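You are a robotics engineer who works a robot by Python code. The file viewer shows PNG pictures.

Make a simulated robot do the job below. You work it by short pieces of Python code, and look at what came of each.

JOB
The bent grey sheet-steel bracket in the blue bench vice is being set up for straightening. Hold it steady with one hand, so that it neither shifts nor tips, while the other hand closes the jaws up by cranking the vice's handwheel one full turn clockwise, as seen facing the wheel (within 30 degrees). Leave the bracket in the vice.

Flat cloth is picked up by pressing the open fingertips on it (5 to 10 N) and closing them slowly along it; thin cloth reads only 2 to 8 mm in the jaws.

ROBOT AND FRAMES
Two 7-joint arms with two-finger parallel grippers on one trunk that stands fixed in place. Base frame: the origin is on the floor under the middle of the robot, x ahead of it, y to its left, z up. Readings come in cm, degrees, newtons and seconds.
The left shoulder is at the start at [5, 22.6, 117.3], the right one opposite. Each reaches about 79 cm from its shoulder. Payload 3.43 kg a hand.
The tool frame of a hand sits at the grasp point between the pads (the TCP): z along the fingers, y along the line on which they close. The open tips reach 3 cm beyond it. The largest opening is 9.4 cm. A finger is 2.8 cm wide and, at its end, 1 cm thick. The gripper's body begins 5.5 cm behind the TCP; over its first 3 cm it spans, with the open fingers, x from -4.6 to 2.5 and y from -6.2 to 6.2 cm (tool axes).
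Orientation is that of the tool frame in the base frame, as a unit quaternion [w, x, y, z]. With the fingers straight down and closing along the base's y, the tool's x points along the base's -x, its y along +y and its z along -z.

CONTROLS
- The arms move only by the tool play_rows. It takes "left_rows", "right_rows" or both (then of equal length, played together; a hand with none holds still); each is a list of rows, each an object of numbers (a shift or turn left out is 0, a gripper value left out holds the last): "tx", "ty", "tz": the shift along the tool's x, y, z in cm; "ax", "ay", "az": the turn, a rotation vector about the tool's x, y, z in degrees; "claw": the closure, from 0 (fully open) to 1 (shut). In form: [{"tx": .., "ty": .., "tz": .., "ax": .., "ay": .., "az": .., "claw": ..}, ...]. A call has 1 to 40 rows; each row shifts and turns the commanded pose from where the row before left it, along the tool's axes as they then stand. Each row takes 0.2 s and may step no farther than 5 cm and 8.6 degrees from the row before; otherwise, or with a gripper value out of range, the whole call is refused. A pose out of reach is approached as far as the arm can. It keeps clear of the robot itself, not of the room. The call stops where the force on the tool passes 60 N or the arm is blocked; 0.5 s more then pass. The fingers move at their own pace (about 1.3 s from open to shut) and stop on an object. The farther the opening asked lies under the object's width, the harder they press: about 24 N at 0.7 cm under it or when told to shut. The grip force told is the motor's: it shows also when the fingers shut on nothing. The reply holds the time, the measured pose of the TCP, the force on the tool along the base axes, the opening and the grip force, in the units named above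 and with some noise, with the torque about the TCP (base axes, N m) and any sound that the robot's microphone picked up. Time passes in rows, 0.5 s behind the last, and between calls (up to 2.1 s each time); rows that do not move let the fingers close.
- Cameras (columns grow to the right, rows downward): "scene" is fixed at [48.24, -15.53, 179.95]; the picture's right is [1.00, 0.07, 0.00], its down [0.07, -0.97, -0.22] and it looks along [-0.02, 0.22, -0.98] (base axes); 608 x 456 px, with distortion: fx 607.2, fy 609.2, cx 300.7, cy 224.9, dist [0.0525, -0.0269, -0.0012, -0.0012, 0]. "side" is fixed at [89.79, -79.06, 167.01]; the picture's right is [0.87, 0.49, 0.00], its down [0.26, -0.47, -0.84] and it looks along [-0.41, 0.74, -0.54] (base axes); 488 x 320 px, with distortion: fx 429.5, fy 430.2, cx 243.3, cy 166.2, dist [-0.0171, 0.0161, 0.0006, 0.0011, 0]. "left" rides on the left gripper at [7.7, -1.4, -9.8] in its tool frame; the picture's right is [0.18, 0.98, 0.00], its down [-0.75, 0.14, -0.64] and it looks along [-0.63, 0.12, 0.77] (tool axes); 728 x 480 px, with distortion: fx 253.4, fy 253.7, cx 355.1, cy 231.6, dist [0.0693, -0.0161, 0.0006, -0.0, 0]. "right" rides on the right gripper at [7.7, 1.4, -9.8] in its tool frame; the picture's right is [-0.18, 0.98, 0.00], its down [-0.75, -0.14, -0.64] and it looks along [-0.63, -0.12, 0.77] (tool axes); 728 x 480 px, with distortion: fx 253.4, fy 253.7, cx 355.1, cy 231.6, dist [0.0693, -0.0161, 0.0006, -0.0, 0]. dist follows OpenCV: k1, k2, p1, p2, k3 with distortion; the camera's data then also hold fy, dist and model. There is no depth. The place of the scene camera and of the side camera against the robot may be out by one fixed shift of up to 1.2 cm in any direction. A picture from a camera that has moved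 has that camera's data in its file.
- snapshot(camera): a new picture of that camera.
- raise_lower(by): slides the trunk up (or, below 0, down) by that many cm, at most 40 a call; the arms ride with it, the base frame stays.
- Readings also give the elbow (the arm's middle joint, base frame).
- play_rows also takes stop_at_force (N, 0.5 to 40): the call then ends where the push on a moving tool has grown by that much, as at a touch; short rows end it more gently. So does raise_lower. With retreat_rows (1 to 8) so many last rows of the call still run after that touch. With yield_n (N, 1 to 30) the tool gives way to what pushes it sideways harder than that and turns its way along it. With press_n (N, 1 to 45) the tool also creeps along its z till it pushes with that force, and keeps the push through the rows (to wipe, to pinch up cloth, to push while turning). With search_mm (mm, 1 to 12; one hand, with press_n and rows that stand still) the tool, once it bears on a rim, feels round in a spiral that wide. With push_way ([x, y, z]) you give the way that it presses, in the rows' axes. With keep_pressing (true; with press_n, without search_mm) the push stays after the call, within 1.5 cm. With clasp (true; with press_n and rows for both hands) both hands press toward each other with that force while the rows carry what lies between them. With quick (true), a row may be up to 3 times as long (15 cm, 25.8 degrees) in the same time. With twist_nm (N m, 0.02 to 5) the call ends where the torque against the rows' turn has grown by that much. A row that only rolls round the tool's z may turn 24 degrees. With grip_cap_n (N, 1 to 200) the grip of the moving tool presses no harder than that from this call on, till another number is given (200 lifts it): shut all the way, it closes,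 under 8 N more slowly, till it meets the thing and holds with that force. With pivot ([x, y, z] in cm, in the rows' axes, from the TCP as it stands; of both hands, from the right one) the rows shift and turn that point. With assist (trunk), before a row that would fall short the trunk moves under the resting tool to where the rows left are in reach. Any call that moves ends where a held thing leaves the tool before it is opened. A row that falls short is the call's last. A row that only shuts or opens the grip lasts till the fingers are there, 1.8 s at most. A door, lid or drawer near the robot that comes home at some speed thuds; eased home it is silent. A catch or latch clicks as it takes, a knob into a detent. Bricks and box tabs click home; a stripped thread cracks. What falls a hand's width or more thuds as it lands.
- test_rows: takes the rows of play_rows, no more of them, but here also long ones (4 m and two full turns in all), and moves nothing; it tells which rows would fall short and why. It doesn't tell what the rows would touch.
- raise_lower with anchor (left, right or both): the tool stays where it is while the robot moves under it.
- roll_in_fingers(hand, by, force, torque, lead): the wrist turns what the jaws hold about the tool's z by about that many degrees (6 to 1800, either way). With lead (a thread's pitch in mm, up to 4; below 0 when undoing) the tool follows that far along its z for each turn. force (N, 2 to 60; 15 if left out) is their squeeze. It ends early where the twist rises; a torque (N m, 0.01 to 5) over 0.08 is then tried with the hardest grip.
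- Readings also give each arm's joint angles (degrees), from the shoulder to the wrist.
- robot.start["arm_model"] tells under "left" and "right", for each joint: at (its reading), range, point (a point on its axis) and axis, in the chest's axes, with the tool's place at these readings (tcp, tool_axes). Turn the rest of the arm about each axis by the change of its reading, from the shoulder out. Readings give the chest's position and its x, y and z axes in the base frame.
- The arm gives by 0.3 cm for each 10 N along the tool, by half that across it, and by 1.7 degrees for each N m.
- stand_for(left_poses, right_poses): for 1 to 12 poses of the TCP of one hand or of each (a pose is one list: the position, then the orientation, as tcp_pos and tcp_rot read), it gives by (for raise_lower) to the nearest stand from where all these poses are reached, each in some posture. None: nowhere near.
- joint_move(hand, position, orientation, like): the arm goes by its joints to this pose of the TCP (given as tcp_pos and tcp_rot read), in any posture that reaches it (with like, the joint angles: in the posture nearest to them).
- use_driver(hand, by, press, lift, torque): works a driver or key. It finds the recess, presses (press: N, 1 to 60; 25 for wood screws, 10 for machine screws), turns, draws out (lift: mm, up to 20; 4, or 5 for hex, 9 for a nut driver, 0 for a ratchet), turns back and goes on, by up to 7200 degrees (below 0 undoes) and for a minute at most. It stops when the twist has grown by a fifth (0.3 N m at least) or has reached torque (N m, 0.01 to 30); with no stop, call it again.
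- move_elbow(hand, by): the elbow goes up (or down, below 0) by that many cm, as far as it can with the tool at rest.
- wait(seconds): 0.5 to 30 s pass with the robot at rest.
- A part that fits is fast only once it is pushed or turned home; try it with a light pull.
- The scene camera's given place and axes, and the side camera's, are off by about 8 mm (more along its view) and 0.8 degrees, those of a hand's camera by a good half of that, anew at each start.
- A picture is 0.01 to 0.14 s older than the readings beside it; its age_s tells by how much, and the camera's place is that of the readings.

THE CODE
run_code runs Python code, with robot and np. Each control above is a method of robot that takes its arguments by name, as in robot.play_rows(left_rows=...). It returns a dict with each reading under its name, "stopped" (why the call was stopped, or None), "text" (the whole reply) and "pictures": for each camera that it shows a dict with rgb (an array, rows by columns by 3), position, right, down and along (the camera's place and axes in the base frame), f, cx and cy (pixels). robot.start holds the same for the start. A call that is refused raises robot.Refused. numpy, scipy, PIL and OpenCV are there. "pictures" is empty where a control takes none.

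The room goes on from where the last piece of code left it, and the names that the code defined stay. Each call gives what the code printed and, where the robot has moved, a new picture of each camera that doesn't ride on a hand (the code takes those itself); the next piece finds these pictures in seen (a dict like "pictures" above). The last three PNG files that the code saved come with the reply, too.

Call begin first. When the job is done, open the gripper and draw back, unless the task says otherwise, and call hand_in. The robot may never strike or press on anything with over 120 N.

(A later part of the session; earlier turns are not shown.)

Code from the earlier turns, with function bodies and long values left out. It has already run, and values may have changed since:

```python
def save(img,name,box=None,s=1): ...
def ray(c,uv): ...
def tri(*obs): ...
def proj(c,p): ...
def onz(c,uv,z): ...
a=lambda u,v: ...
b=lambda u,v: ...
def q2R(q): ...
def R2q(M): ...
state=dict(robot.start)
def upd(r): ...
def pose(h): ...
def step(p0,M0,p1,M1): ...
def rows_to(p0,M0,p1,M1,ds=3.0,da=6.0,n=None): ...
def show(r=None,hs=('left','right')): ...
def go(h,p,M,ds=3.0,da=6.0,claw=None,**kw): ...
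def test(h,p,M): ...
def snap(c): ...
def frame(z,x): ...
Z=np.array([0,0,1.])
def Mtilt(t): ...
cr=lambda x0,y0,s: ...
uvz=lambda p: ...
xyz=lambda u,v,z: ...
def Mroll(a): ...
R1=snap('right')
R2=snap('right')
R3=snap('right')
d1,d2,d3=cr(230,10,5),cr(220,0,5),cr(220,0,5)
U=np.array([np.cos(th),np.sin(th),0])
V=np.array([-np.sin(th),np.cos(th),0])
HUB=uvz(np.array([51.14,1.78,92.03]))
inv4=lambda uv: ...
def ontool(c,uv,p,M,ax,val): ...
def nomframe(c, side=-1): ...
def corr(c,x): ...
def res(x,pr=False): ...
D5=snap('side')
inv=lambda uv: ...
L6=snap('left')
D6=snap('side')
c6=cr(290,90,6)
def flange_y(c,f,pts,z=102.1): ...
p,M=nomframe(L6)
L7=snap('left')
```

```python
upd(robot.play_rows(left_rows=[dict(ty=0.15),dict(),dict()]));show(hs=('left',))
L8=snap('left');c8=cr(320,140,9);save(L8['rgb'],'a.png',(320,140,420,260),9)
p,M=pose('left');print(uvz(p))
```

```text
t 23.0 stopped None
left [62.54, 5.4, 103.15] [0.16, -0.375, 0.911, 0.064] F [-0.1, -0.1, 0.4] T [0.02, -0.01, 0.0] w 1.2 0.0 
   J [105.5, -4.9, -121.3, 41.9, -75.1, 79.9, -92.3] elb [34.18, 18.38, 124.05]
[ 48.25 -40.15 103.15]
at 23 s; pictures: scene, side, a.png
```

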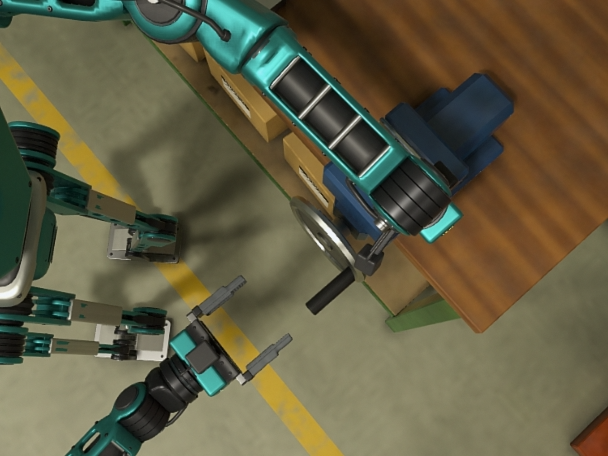

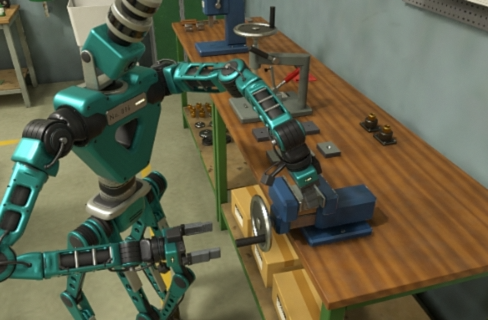

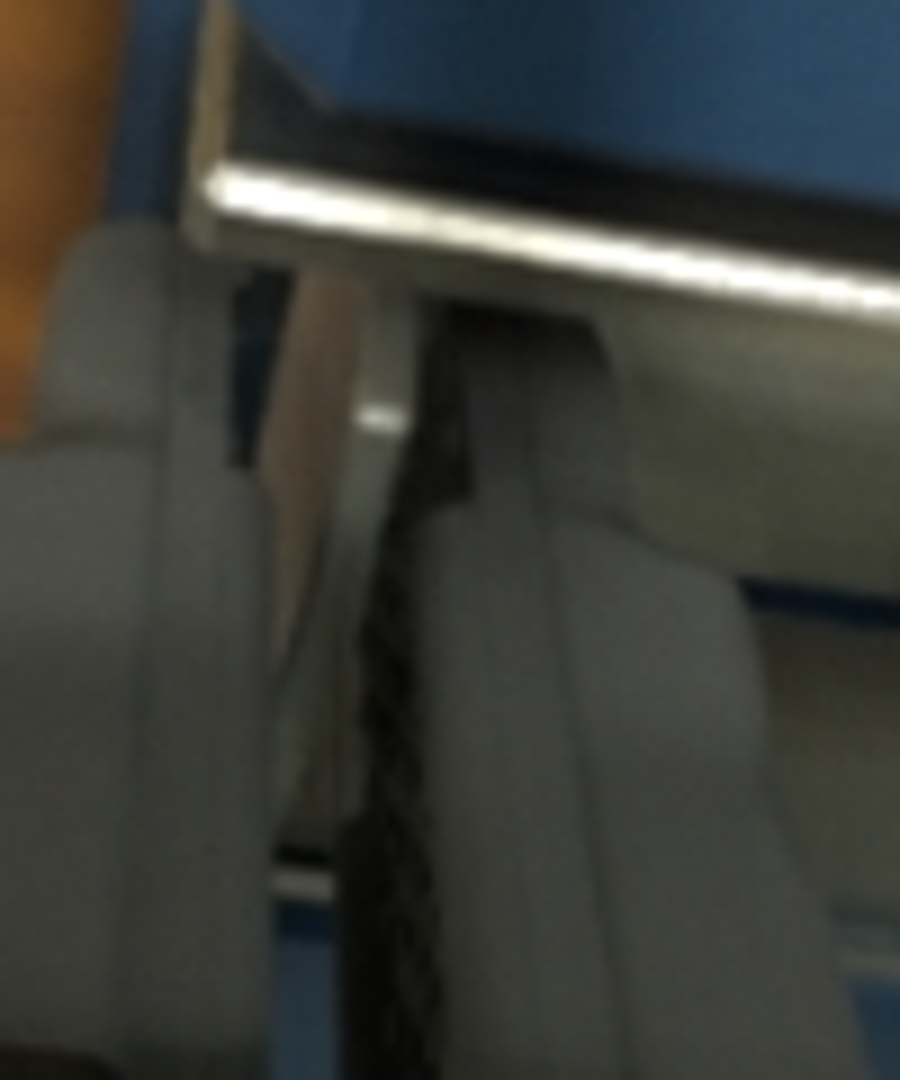

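```python
r=upd(robot.play_rows(left_rows=[dict(claw=0.93),dict(claw=1.0),dict(),dict(),dict()]));show(hs=('left',));print(r['text'])
L9=snap('left')
save(np.hstack([L8['rgb'][110:270,310:520],L9['rgb'][110:270,310:520]]),'a.png',None,4)
p,M=pose('left');print(uvz(p));PL0=p.copy();ML0=M.copy()
```

```text
t 29.3 stopped None
left [62.49, 5.31, 103.03] [0.158, -0.375, 0.911, 0.066] F [0.1, -0.1, 0.3] T [-0.02, 0.03, 0.04] w 0.75 3.5 
   J [105.9, -5.8, -123.7, 40.9, -72.5, 79.3, -93.1] elb [34.2, 17.63, 124.46]
time: 29.3
left_tcp_pos: [62.49, 5.31, 103.03]
left_tcp_rot: [0.158, -0.375, 0.911, 0.066]
left_contact_force: [0.1, -0.1, 0.3]
left_mean force: [-0.05, -0.13, 0.01]
left_wrist_torque: [-0.02, 0.03, 0.04]
left_gripper_width: 0.75
left_gripper_force: 3.5
left_joint angles: [105.9, -5.8, -123.7, 40.9, -72.5, 79.3, -93.1]
left_elbow: [34.2, 17.63, 124.46]
right_tcp_pos: [40.97, -10.74, 90.83]
right_tcp_rot: [0.657, -0.265, 0.655, 0.261]
right_contact_force: [-0.8, -0.5, 0.1]
right_mean force: [0.1, -0.07, 0.12]
right_wrist_torque: [-0.02, -0.02, -0.01]
right_gripper_width: 9.41
right_gripper_force: 0.0
right_joint angles: [9.4, 53.5, -52.5, 117.3, 79.0, 15.1, -39.6]
right_elbow: [9.44, -45.67, 98.57]
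left joints allow a turn about the tool's z of: [80.0, -270.0]
trunk travel left (down, up): [-20.0, 6.7]
chest position: [-0.02, -0.01, 117.3]
chest axes: [[1.0, 0.0, -0.0001], [0.0, 1.0, 0.0], [0.0001, 0.0, 1.0]]
[ 48.15 -40.18 103.03]
at 29 s; pictures: scene, side, a.png
```

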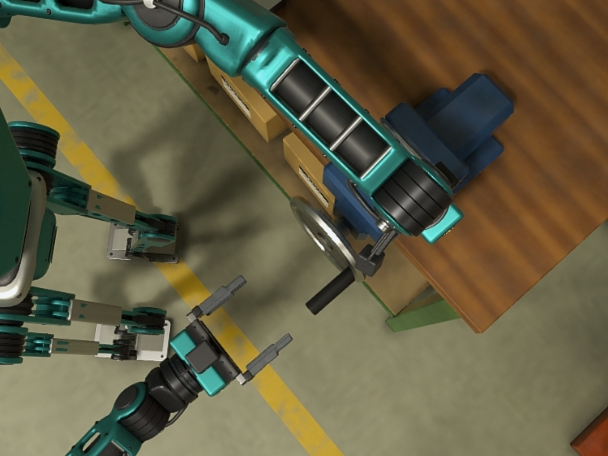

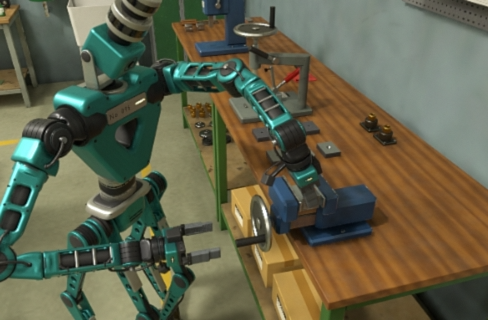

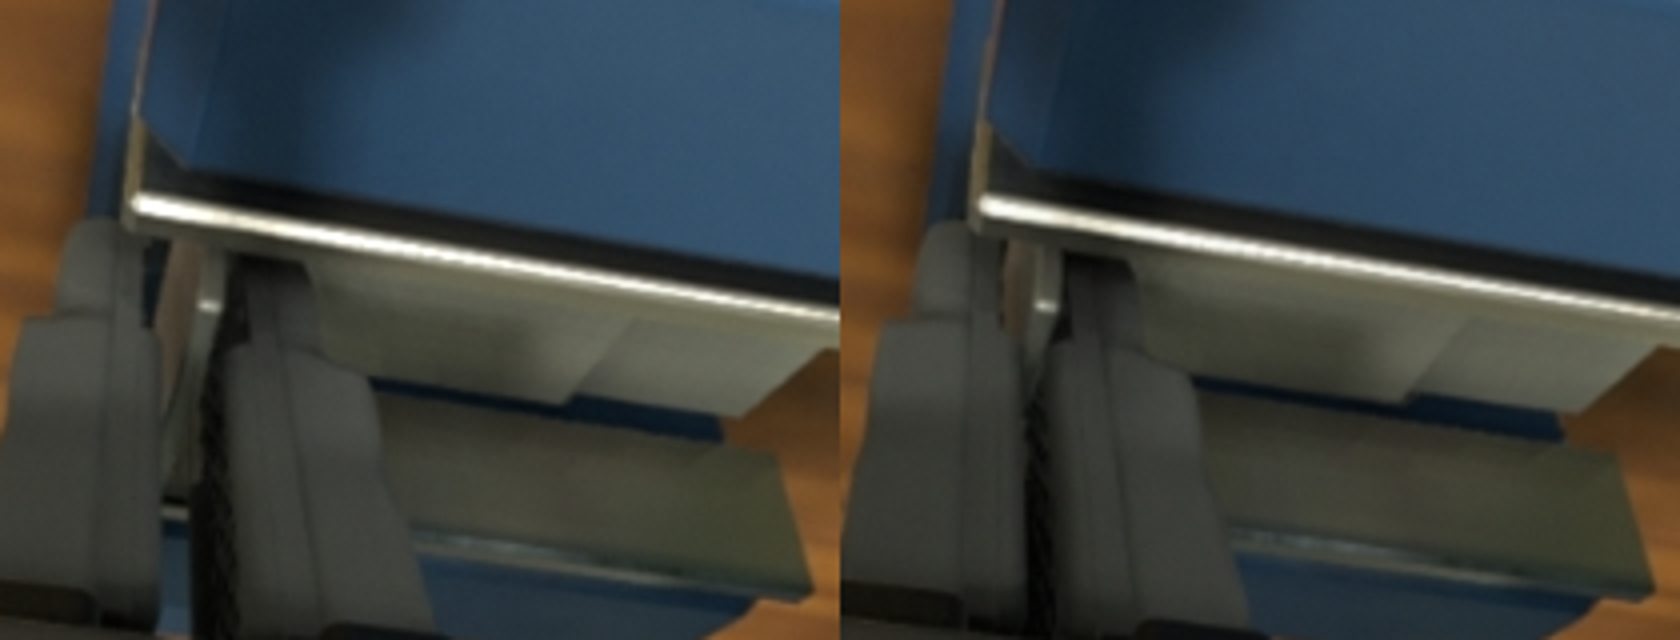

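```python
r=upd(robot.wait(seconds=1.0));show(hs=('left',))
L10=snap('left');save(L10['rgb'],'a.png',(320,140,420,260),9)
D7=snap('side');save(D7['rgb'],'b.png',(265,150,355,230),10)
```

```text
t 30.3 stopped None
left [62.49, 5.31, 103.03] [0.158, -0.375, 0.911, 0.066] F [-0.3, 0.5, -0.4] T [0.02, 0.02, -0.02] w 0.75 3.9 
   J [105.9, -5.8, -123.7, 40.9, -72.5, 79.3, -93.1] elb [34.2, 17.63, 124.46]
at 30 s; pictures: scene, side, a.png, b.png
```

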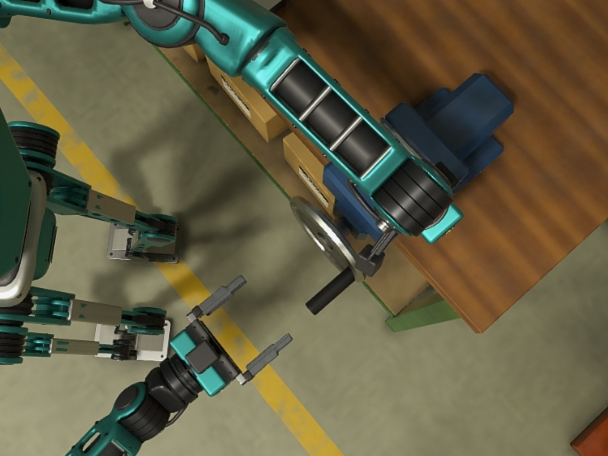

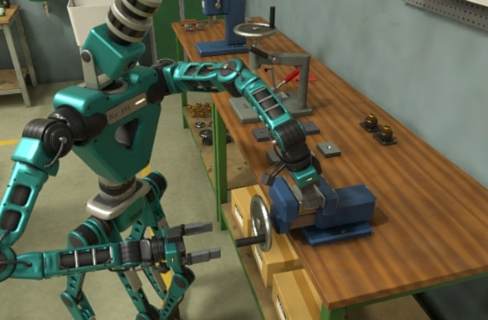

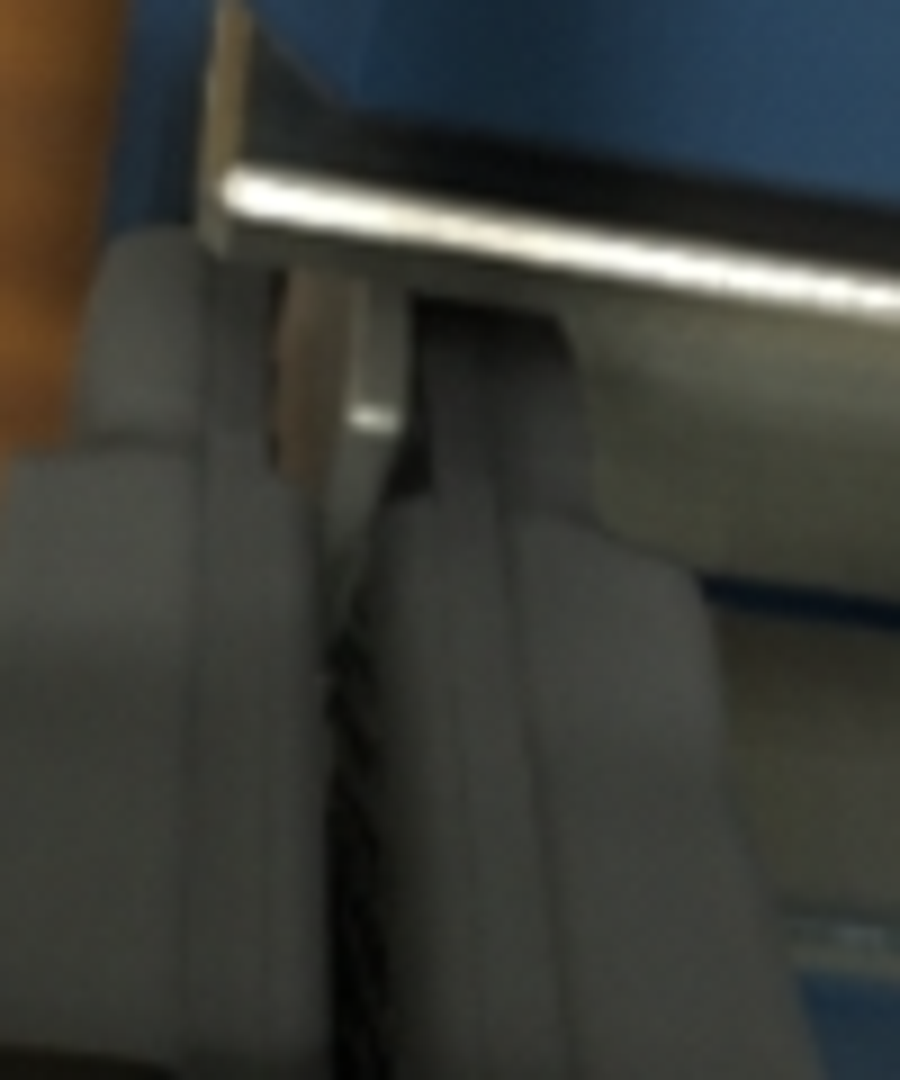

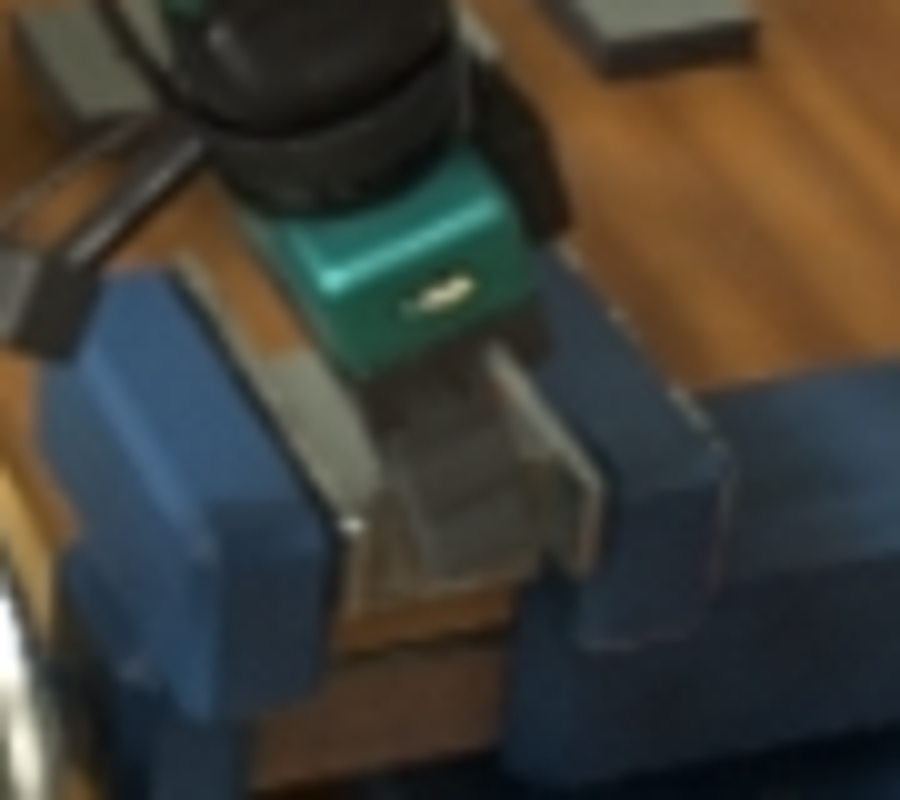

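```python
r=upd(robot.play_rows(left_rows=[dict(claw=1.0)]));show(hs=('left',))
L11=snap('left')
save(np.hstack([L10['rgb'][110:270,310:520],L11['rgb'][110:270,310:520]]),'a.png',None,4)
```

```text
t 30.6 stopped None
left [62.49, 5.31, 103.03] [0.158, -0.375, 0.911, 0.066] F [-0.3, -0.8, -0.5] T [0.02, -0.01, -0.01] w 0.75 3.7 
   J [105.9, -5.8, -123.7, 40.9, -72.5, 79.3, -93.1] elb [34.2, 17.63, 124.46]
at 31 s; pictures: scene, side, a.png
```

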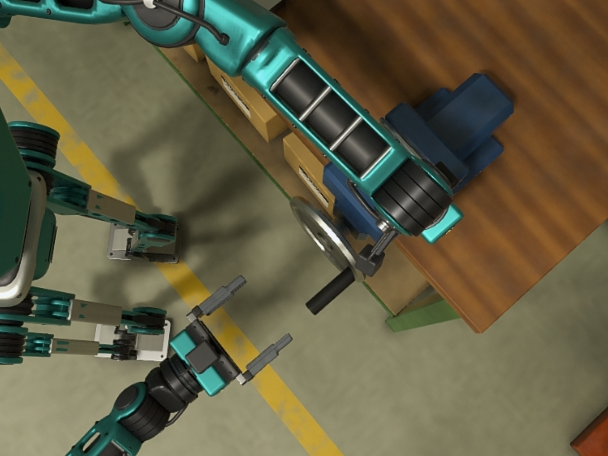

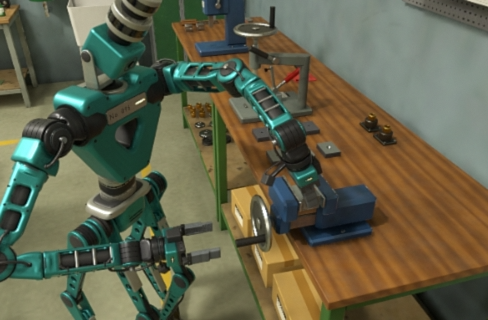

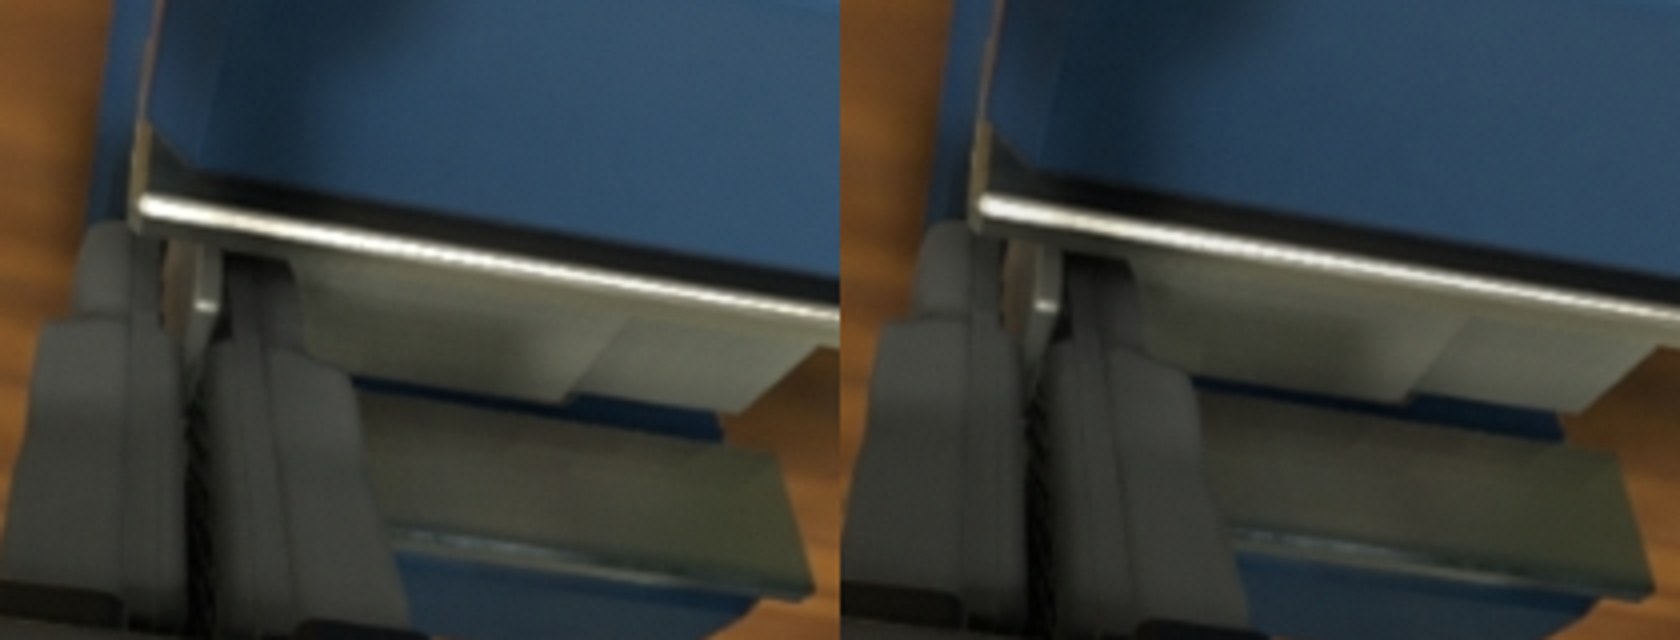

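```python
r=upd(robot.play_rows(left_rows=[dict(claw=0.86)]));show(hs=('left',))
L12=snap('left')
r=upd(robot.play_rows(left_rows=[dict(claw=1.0)]));show(hs=('left',))
r=upd(robot.wait(seconds=0.6));show(hs=('left',));print(r['left_mean force'])
L13=snap('left')
save(np.hstack([L12['rgb'][110:270,310:520],L13['rgb'][110:270,310:520]]),'a.png',None,4)
```

```text
t 31.2 stopped None
left [62.49, 5.32, 103.03] [0.158, -0.375, 0.911, 0.066] F [0.7, -1.5, -0.2] T [-0.02, -0.01, -0.01] w 1.36 0.1 
   J [105.9, -5.8, -123.7, 40.9, -72.5, 79.3, -93.1] elb [34.2, 17.63, 124.46]
t 31.8 stopped None
left [62.5, 5.31, 103.03] [0.158, -0.375, 0.911, 0.066] F [-0.1, 1.1, -0.4] T [0.02, 0.02, -0.01] w 0.65 24.2 
   J [105.9, -5.8, -123.7, 40.9, -72.5, 79.3, -93.1] elb [34.2, 17.63, 124.46]
t 32.4 stopped None
left [62.5, 5.31, 103.03] [0.158, -0.375, 0.911, 0.066] F [-0.7, -0.6, -0.4] T [-0.05, -0.04, 0.02] w 0.65 24.0 
   J [105.9, -5.8, -123.7, 40.9, -72.5, 79.3, -93.1] elb [34.2, 17.63, 124.46]
[0.25, -0.2, 0.28]
at 32 s; pictures: scene, side, a.png
```

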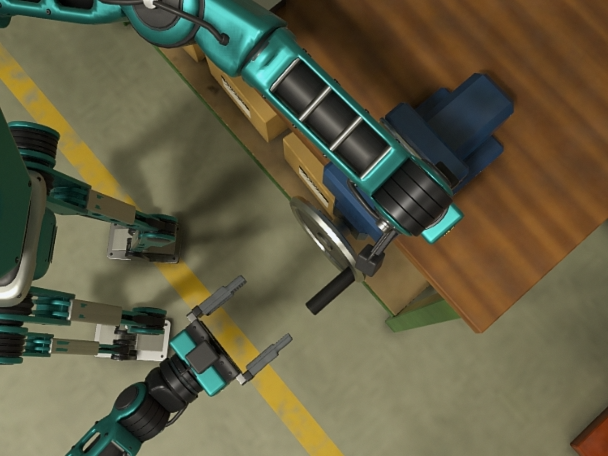

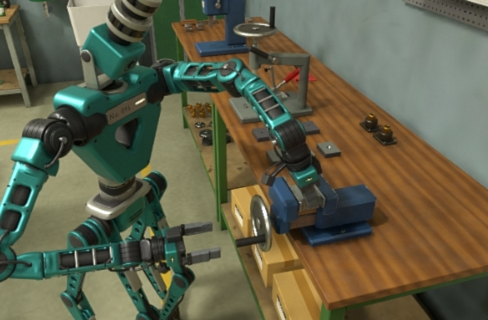

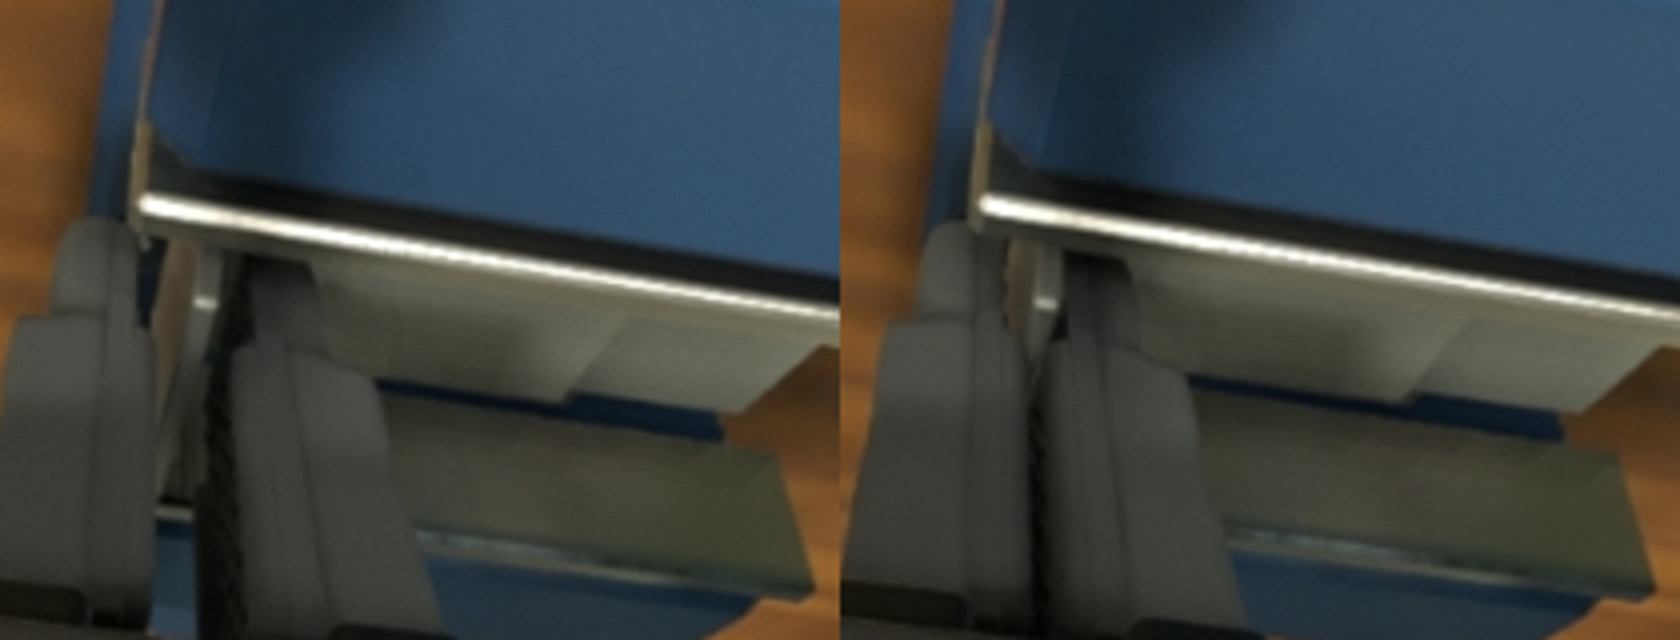

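```python
RAD=6.2;UT=32.0
CV,CZ=HUB[1],HUB[2]
def cpos(phi,u=UT,cv=None,cz=None,r=None):  # phi clockwise from up, facing the wheel
    cv=CV if cv is None else cv;cz=CZ if cz is None else cz;r=RAD if r is None else r
    a=np.radians(phi);return xyz(u,cv-r*np.sin(a),cz+r*np.cos(a))
p0,M0=pose('right')
for start,roll in ((90,0),(180,0),(0,0),(90,1),(0,1),(-90,1)):
    rows=[];pp,MM=p0,M0
    way=[(cpos(90,24),Mroll(a)) for a in np.linspace(180,start,4)]+[(cpos(90),Mroll(start))]+[(cpos(90+k),Mroll(start+roll*k)) for k in range(15,361,15)]
    for p,M in way: rows.append(step(pp,MM,p,M));pp,MM=p,M
    print(start,roll,robot.test_rows(right_rows=rows)['text'])
```

```text
90 0 every row is in reach
180 0 every row is in reach
0 0 every row is in reach
90 1 every row is in reach
0 1 every row is in reach
-90 1 every row is in reach
at 32 s; pictures: scene, side
```

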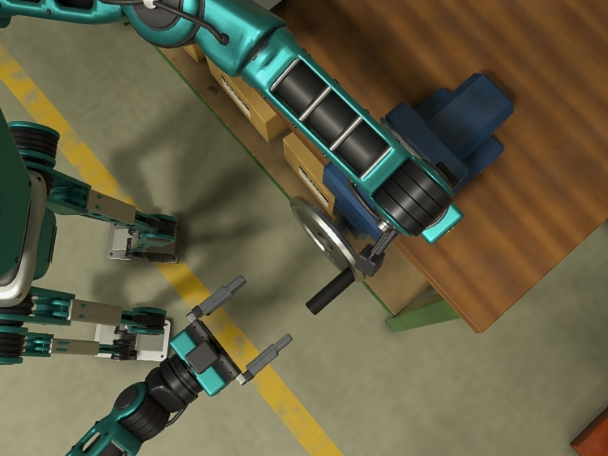

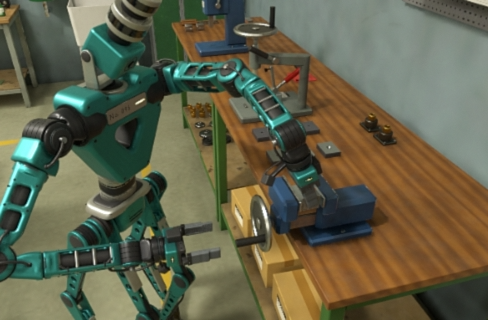

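```python
go('right',cpos(90,23),Mroll(45),da=8,claw=0.5)
go('right',cpos(90,24),Mroll(-90),da=8)
show(hs=('left',))
R4=snap('right');save(R4['rgb'],'a.png',(200,0,520,300),3)
p,M=pose('right');print(uvz(p),uvz(M[:,2]*100))
```

```text
t 36.2 stopped None
right [45.27, -12.92, 92.19] [-0.5, 0.707, 0.0, 0.501] F [-0.5, -0.2, -0.1] T [-0.03, 0.02, -0.03] w 4.68 0.0 
   J [8.1, 49.6, -40.2, 111.5, 21.3, 7.2, -114.3] elb [9.6, -44.82, 97.03]
t 40.1 stopped None
right [45.76, -12.14, 91.92] [0.273, 0.272, 0.652, 0.653] F [-0.8, 0.1, -0.1] T [-0.01, 0.01, 0.03] w 4.68 0.0 
   J [-2.5, 32.9, -20.5, 110.8, -75.3, 17.2, -164.5] elb [5.92, -38.52, 91.1]
t 40.1 stopped None
left [62.49, 5.31, 103.03] [0.158, -0.375, 0.911, 0.066] F [0.1, 1.0, 0.5] T [-0.01, 0.01, 0.0] w 0.65 24.0 
   J [105.8, -5.8, -123.7, 40.9, -72.5, 79.3, -93.1] elb [34.2, 17.63, 124.46]
[ 23.99 -40.82  91.92] [100.    -0.06   0.18]
at 40 s; pictures: scene, side, a.png
```

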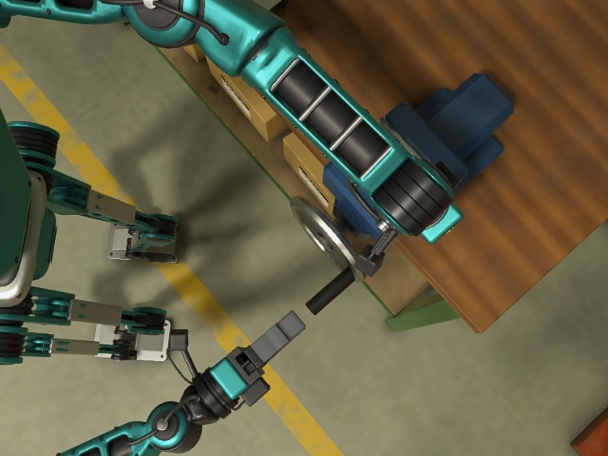

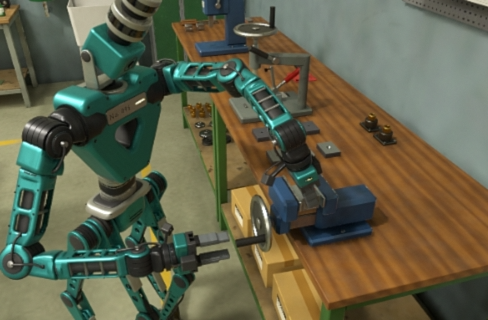

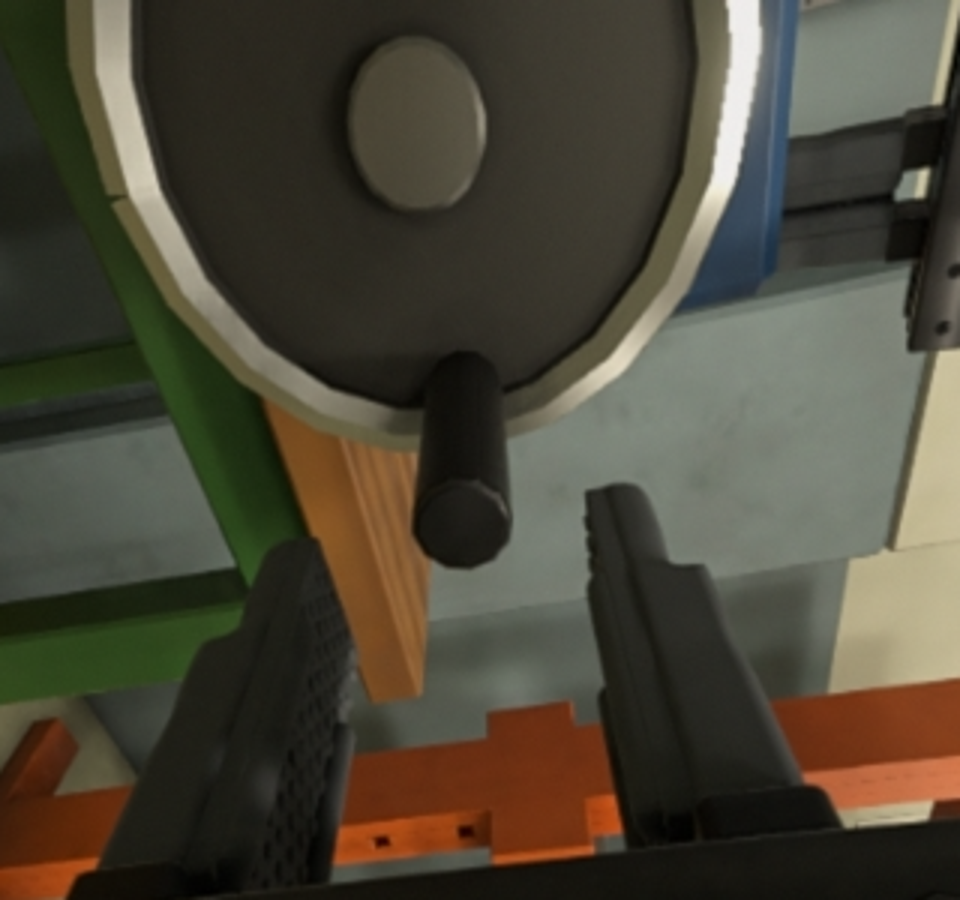

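```python
d4=cr(200,0,3)
F={'hub':((511,600),(680,643),(783,654),(420,126)),'tip':((857,703),(572,322),(405,912),(464,526)),'seam':((588,912),(1098,560),(717,97),(108,198))}
for n,(p,q,r,s_) in F.items():
    pt,e=tri((R1,d1(*p)),(R2,d2(*q)),(R3,d3(*r)),(R4,d4(*s_)));print(n,uvz(pt),e)
    pt,e=tri((R2,d2(*q)),(R4,d4(*s_)));print('   ',uvz(pt),e)
    pt,e=tri((R1,d1(*p)),(R3,d3(*r)));print('   ',uvz(pt),e)
go('right',cpos(90,31.7),Mroll(-90),ds=1.0,stop_at_force=5)
R5=snap('right');save(R5['rgb'],'a.png',(200,0,520,300),3)
p,M=pose('right');print(uvz(p),uvz(M[:,2]*100))
```

```text
hub [ 37.72 -34.65  92.06] [0.08, 0.16, 0.09, 0.13]
    [ 38.48 -34.57  92.06] [0.03, 0.03]
    [ 37.45 -34.66  92.06] [0.0, 0.0]
tip [ 29.33 -40.92  92.06] [0.1, 0.11, 0.05, 0.06]
    [ 29.56 -40.99  92.07] [0.05, 0.05]
    [ 29.22 -40.86  92.06] [0.06, 0.06]
seam [ 38.11 -34.61  83.86] [0.04, 0.02, 0.03, 0.04]
    [ 38.06 -34.6   83.85] [0.01, 0.01]
    [ 38.17 -34.63  83.87] [0.01, 0.01]
t 43.5 stopped None
right [51.14, -6.69, 92.1] [0.272, 0.272, 0.651, 0.654] F [-0.5, 0.2, -0.2] T [0.0, 0.04, 0.03] w 4.68 0.1 
   J [13.1, 27.9, -33.3, 100.3, -86.1, 11.6, -152.7] elb [12.63, -35.86, 91.31]
[ 31.64 -40.73  92.1 ] [100.     0.07   0.39]
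at 44 s; pictures: scene, side, a.png
```

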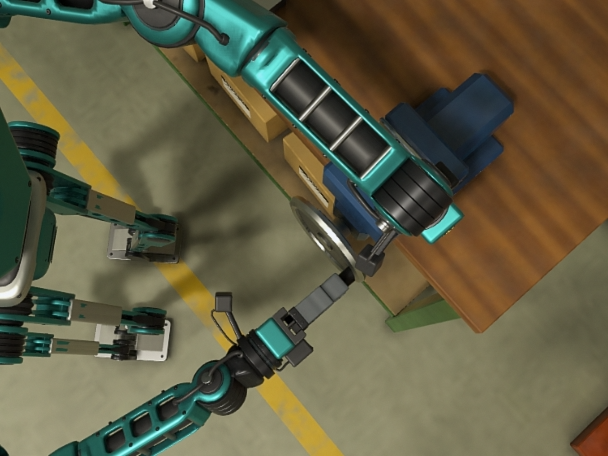

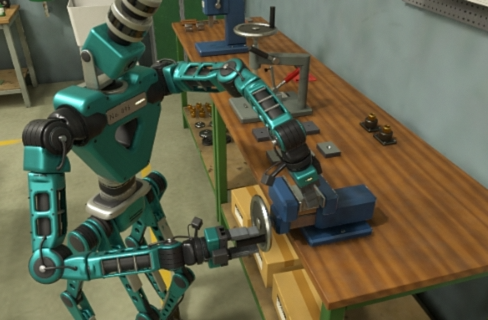

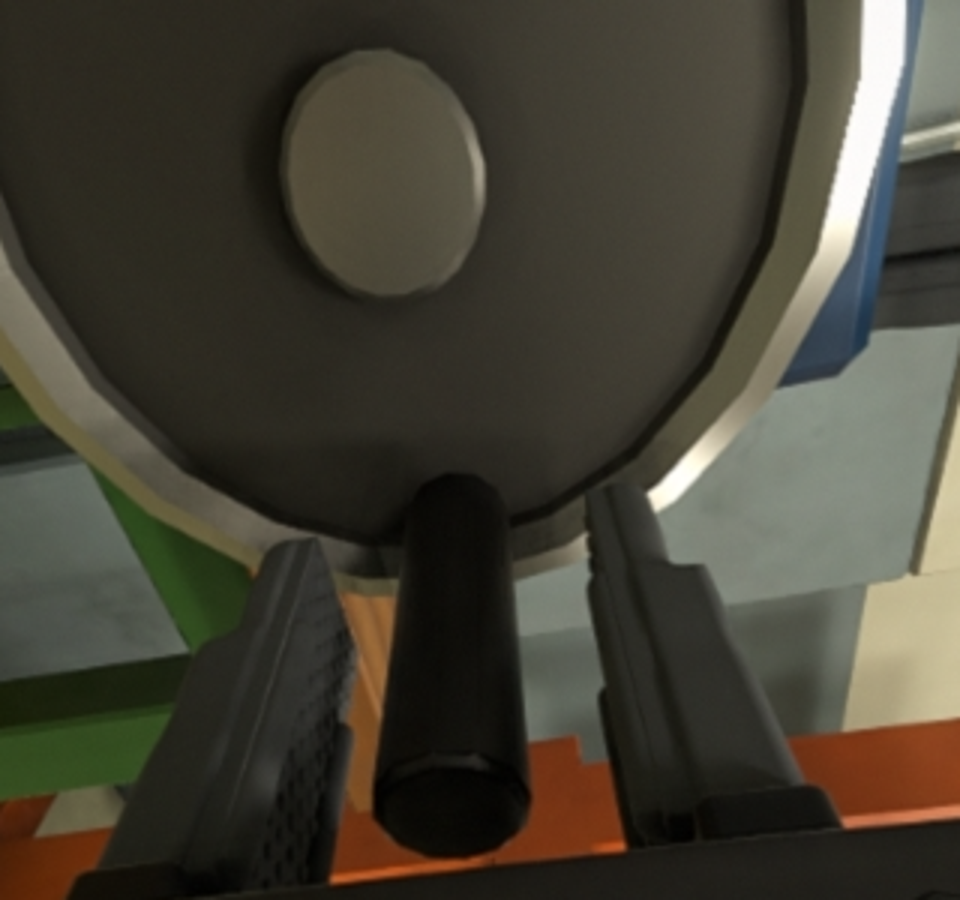

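```python
CV,CZ,RAD=-34.63,92.06,6.28
go('right',cpos(90,32.0),Mroll(-90),ds=1.0)
r=upd(robot.play_rows(right_rows=[dict(claw=1.0)],grip_cap_n=15))
r=upd(robot.wait(seconds=0.6));show();print(r['right_mean force'],r['left_mean force'])
R6=snap('right');save(R6['rgb'],'a.png',(200,0,520,300),3)
p,M=pose('right');print(uvz(p),uvz(M[:,2]*100))
```

```text
t 44.2 stopped None
right [51.65, -6.74, 92.1] [0.273, 0.273, 0.651, 0.653] F [-0.5, -0.6, -0.1] T [-0.02, 0.0, 0.0] w 4.68 0.1 
   J [13.6, 27.4, -33.1, 99.5, -85.7, 12.0, -153.4] elb [13.12, -35.4, 90.92]
t 46.3 stopped None
left [62.54, 5.29, 103.02] [0.157, -0.375, 0.912, 0.065] F [0.0, -0.2, 0.6] T [-0.04, -0.03, 0.0] w 0.65 23.8 
   J [105.9, -5.8, -123.6, 40.9, -72.5, 79.3, -93.1] elb [34.2, 17.63, 124.46]
right [51.62, -6.7, 91.97] [0.272, 0.273, 0.652, 0.653] F [1.7, -3.2, -0.5] T [0.31, -0.48, 0.31] w 2.2 13.0 
   J [13.8, 27.9, -33.8, 99.6, -85.8, 11.5, -152.9] elb [13.0, -35.95, 91.09]
[2.01, -2.27, -0.07] [-0.06, -0.04, 0.34]
[ 31.98 -41.07  91.97] [100.    -0.06   0.08]
at 46 s; pictures: scene, side, a.png
```

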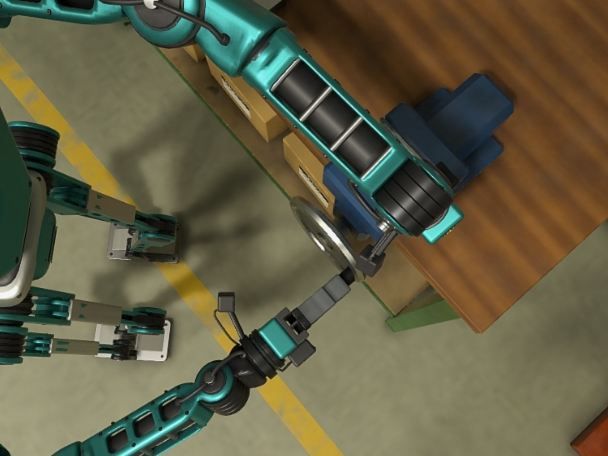

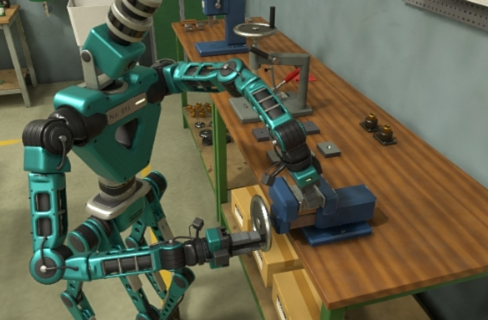

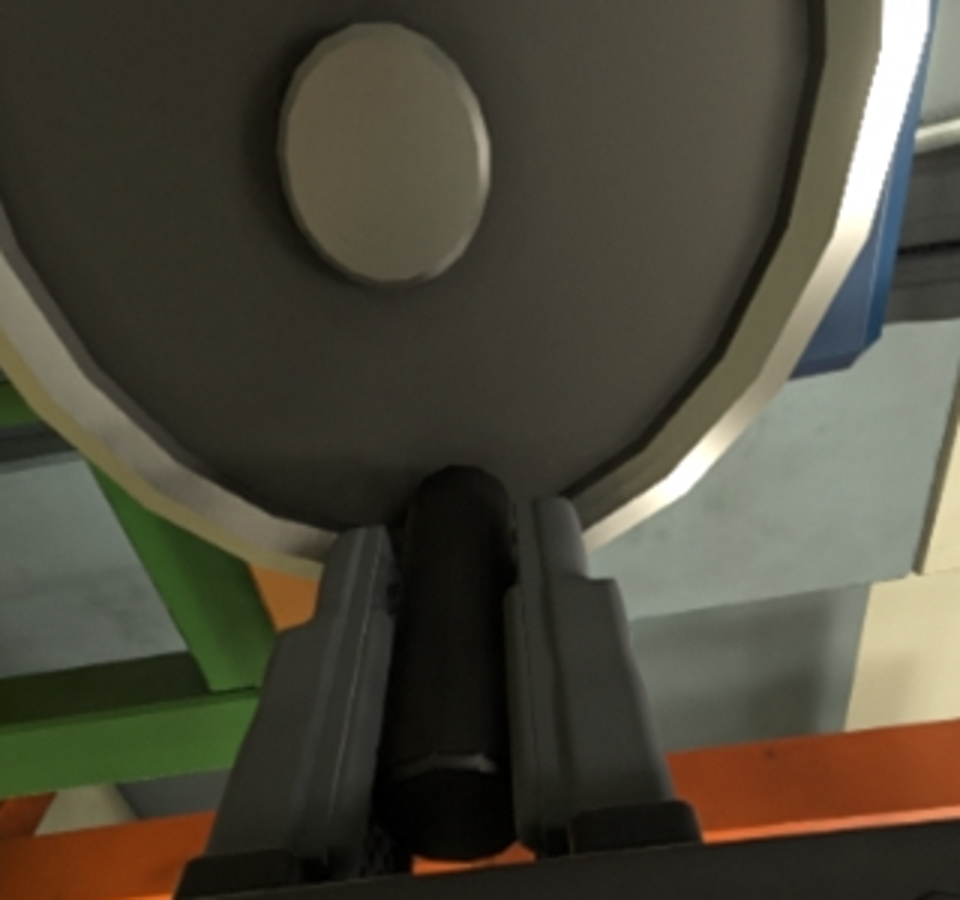

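```python
PH=0.0;LOG=[]
PITCH=0.4
def nom(k): return cpos(90+k,32.0+PITCH*k/360),Mroll(-90+k)
def report():
    p,M=pose('right');q=uvz(p);ang=np.degrees(np.arctan2(-(q[1]-CV),q[2]-CZ));rad=np.hypot(q[1]-CV,q[2]-CZ)
    F=np.array(state['right_contact_force']);a=np.radians(ang);er=-V*np.sin(a)+Z*np.cos(a);et=-V*np.cos(a)-Z*np.sin(a)
    pl,Ml=pose('left')
    print('cmd',PH,'ang',round((ang-90)%360,1),'rad',round(rad,2),'u',round(q[0],2),'F rad/tan/ax',np.array([F@er,F@et,F@U]),'T',uvz(np.array(state['right_wrist_torque'])),'w',state['right_gripper_width'],state['right_gripper_force'],'stop',state['stopped'])
    print('    left d',uvz(pl-PL0),'F',uvz(np.array(state['left_contact_force'])),'w',state['left_gripper_width'],state['left_gripper_force'],'J',state['right_joint angles'])
def crank(k1,n):
    global PH
    ks=np.linspace(PH,k1,n+1);rows=[step(*nom(a),*nom(b)) for a,b in zip(ks[:-1],ks[1:])]
    r=upd(robot.play_rows(right_rows=rows,stop_at_force=22));PH=k1;report();return r
r=crank(30,6)
R7=snap('right');L14=snap('left')
save(R7['rgb'],'a.png',(200,0,520,300),2)
save(np.hstack([L13['rgb'][110:270,310:520],L14['rgb'][110:270,310:520]]),'b.png',None,4)
```

```text
cmd 30 ang 26.4 rad 6.41 u 32.0 F rad/tan/ax [-2.22 -5.6  -1.34] T [-0.03 -0.12  0.07] w 2.19 13.4 stop None
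    left d [-0.03 -0.01  0.07] F [-0.28 -0.71  0.9 ] w 0.65 23.8 J [11.0, 24.1, -31.5, 95.6, -73.0, 14.1, -140.7]
at 48 s; pictures: scene, side, a.png, b.png
```

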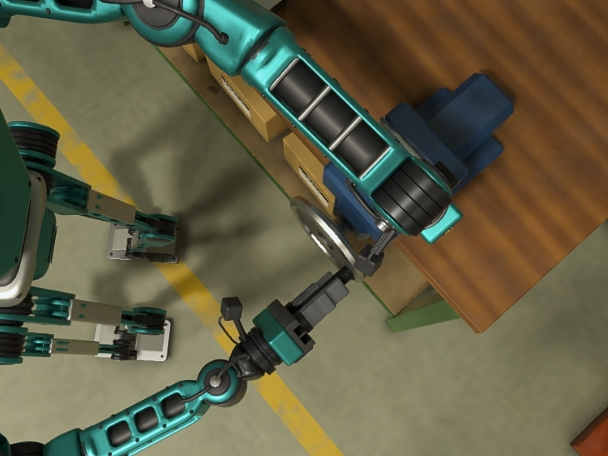

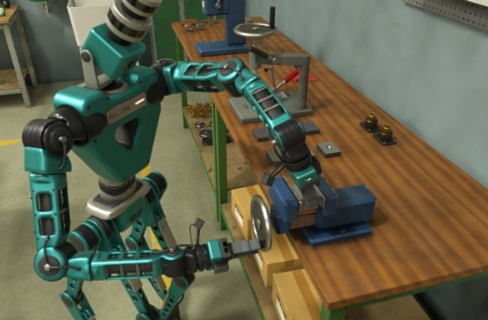

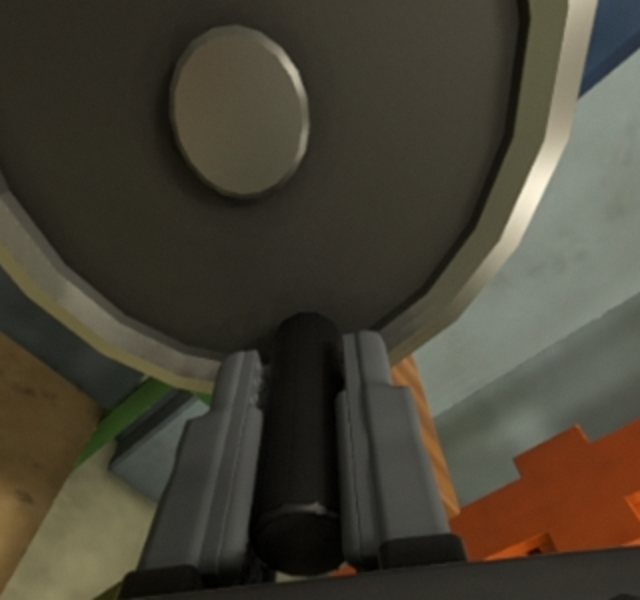

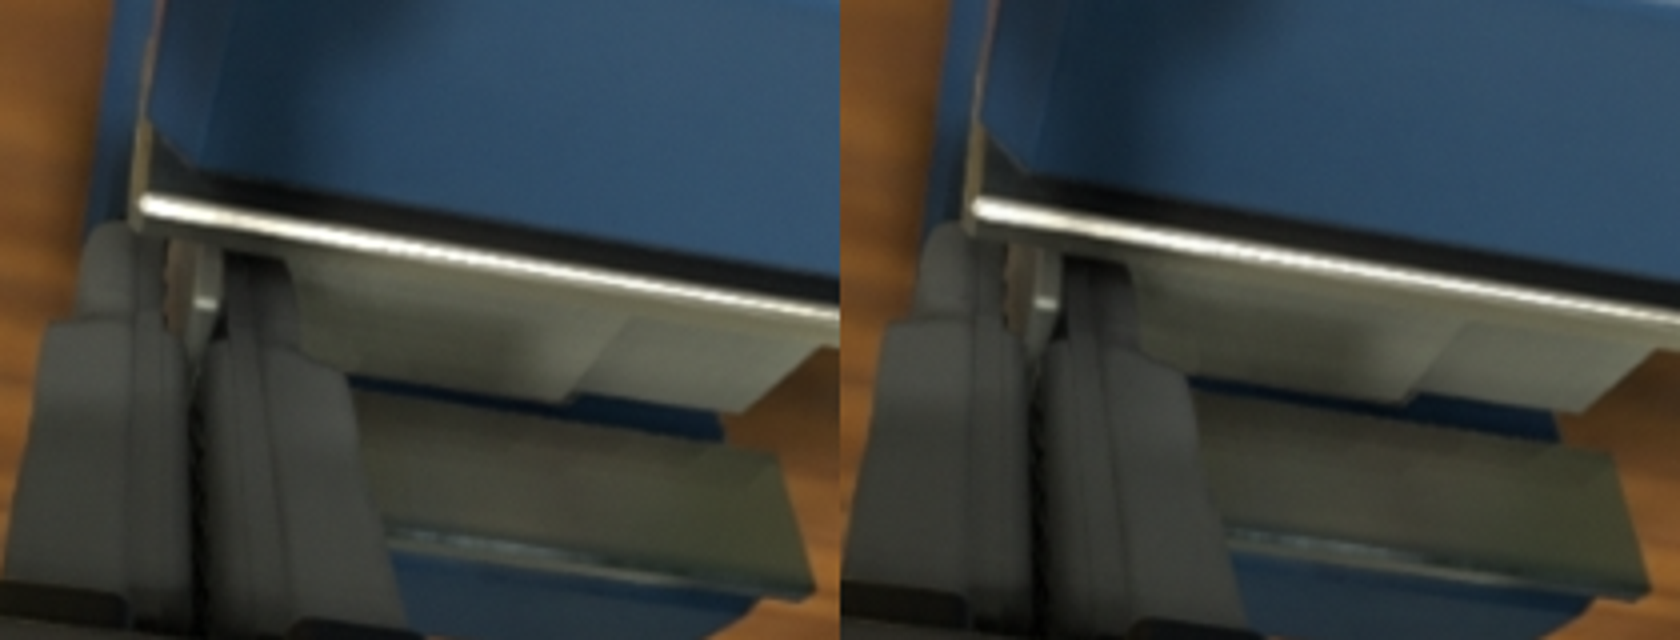

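```python
def ok():
    return state['stopped'] is None and np.linalg.norm(state['right_contact_force'])<18 and np.linalg.norm(state['left_contact_force'])<6 and state['right_gripper_width']>1.5
for k in (60,90,120,150,180):
    r=crank(k,6)
    if not ok(): print(r['text']);break
R7=snap('right');L14=snap('left')
save(R7['rgb'],'a.png',(200,0,520,300),2)
save(np.hstack([L13['rgb'][110:270,310:520],L14['rgb'][110:270,310:520]]),'b.png',None,4)
```

```text
cmd 60 ang 53.3 rad 6.35 u 32.06 F rad/tan/ax [-1.48 -7.38 -3.01] T [ 0.04 -0.28 -0.07] w 2.2 13.0 stop None
    left d [-0.06 -0.06  0.07] F [0.85 0.29 0.5 ] w 0.65 23.5 J [8.9, 22.4, -33.5, 93.8, -62.8, 12.7, -123.8]
cmd 90 ang 82.9 rad 6.33 u 31.98 F rad/tan/ax [ 0.19 -9.68 -2.92] T [ 0.1  -0.2   0.56] w 2.2 13.8 stop None
    left d [-0.03 -0.08  0.06] F [-0.29  0.99 -0.1 ] w 0.65 24.5 J [7.4, 22.1, -37.6, 95.0, -51.9, 8.6, -106.5]
cmd 120 ang 113.4 rad 6.24 u 32.13 F rad/tan/ax [-3.83 -7.07 -3.56] T [ 0.07 -0.37  0.32] w 2.2 13.5 stop None
    left d [-0.03 -0.14 -0.03] F [-0.14 -0.57  0.3 ] w 0.65 23.8 J [6.9, 22.8, -42.7, 99.0, -38.8, 2.7, -89.6]
cmd 150 ang 144.8 rad 6.06 u 32.11 F rad/tan/ax [-4.81 -5.35 -3.29] T [ 0.07 -0.56  0.24] w 2.2 13.8 stop None
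    left d [-0.02 -0.15 -0.03] F [-0.35 -1.06  2.1 ] w 0.65 23.8 J [6.9, 23.1, -45.7, 104.7, -24.4, -3.6, -74.6]
cmd 180 ang 175.1 rad 6.06 u 32.12 F rad/tan/ax [-0.32 -3.24 -5.09] T [ 0.01 -0.47 -0.05] w 2.2 13.2 stop None
    left d [-0.01 -0.13 -0.03] F [-0.21 -0.35 -0.2 ] w 0.65 23.8 J [7.1, 22.8, -45.7, 110.6, -9.0, -9.6, -60.1]
at 57 s; pictures: scene, side, a.png, b.png
```

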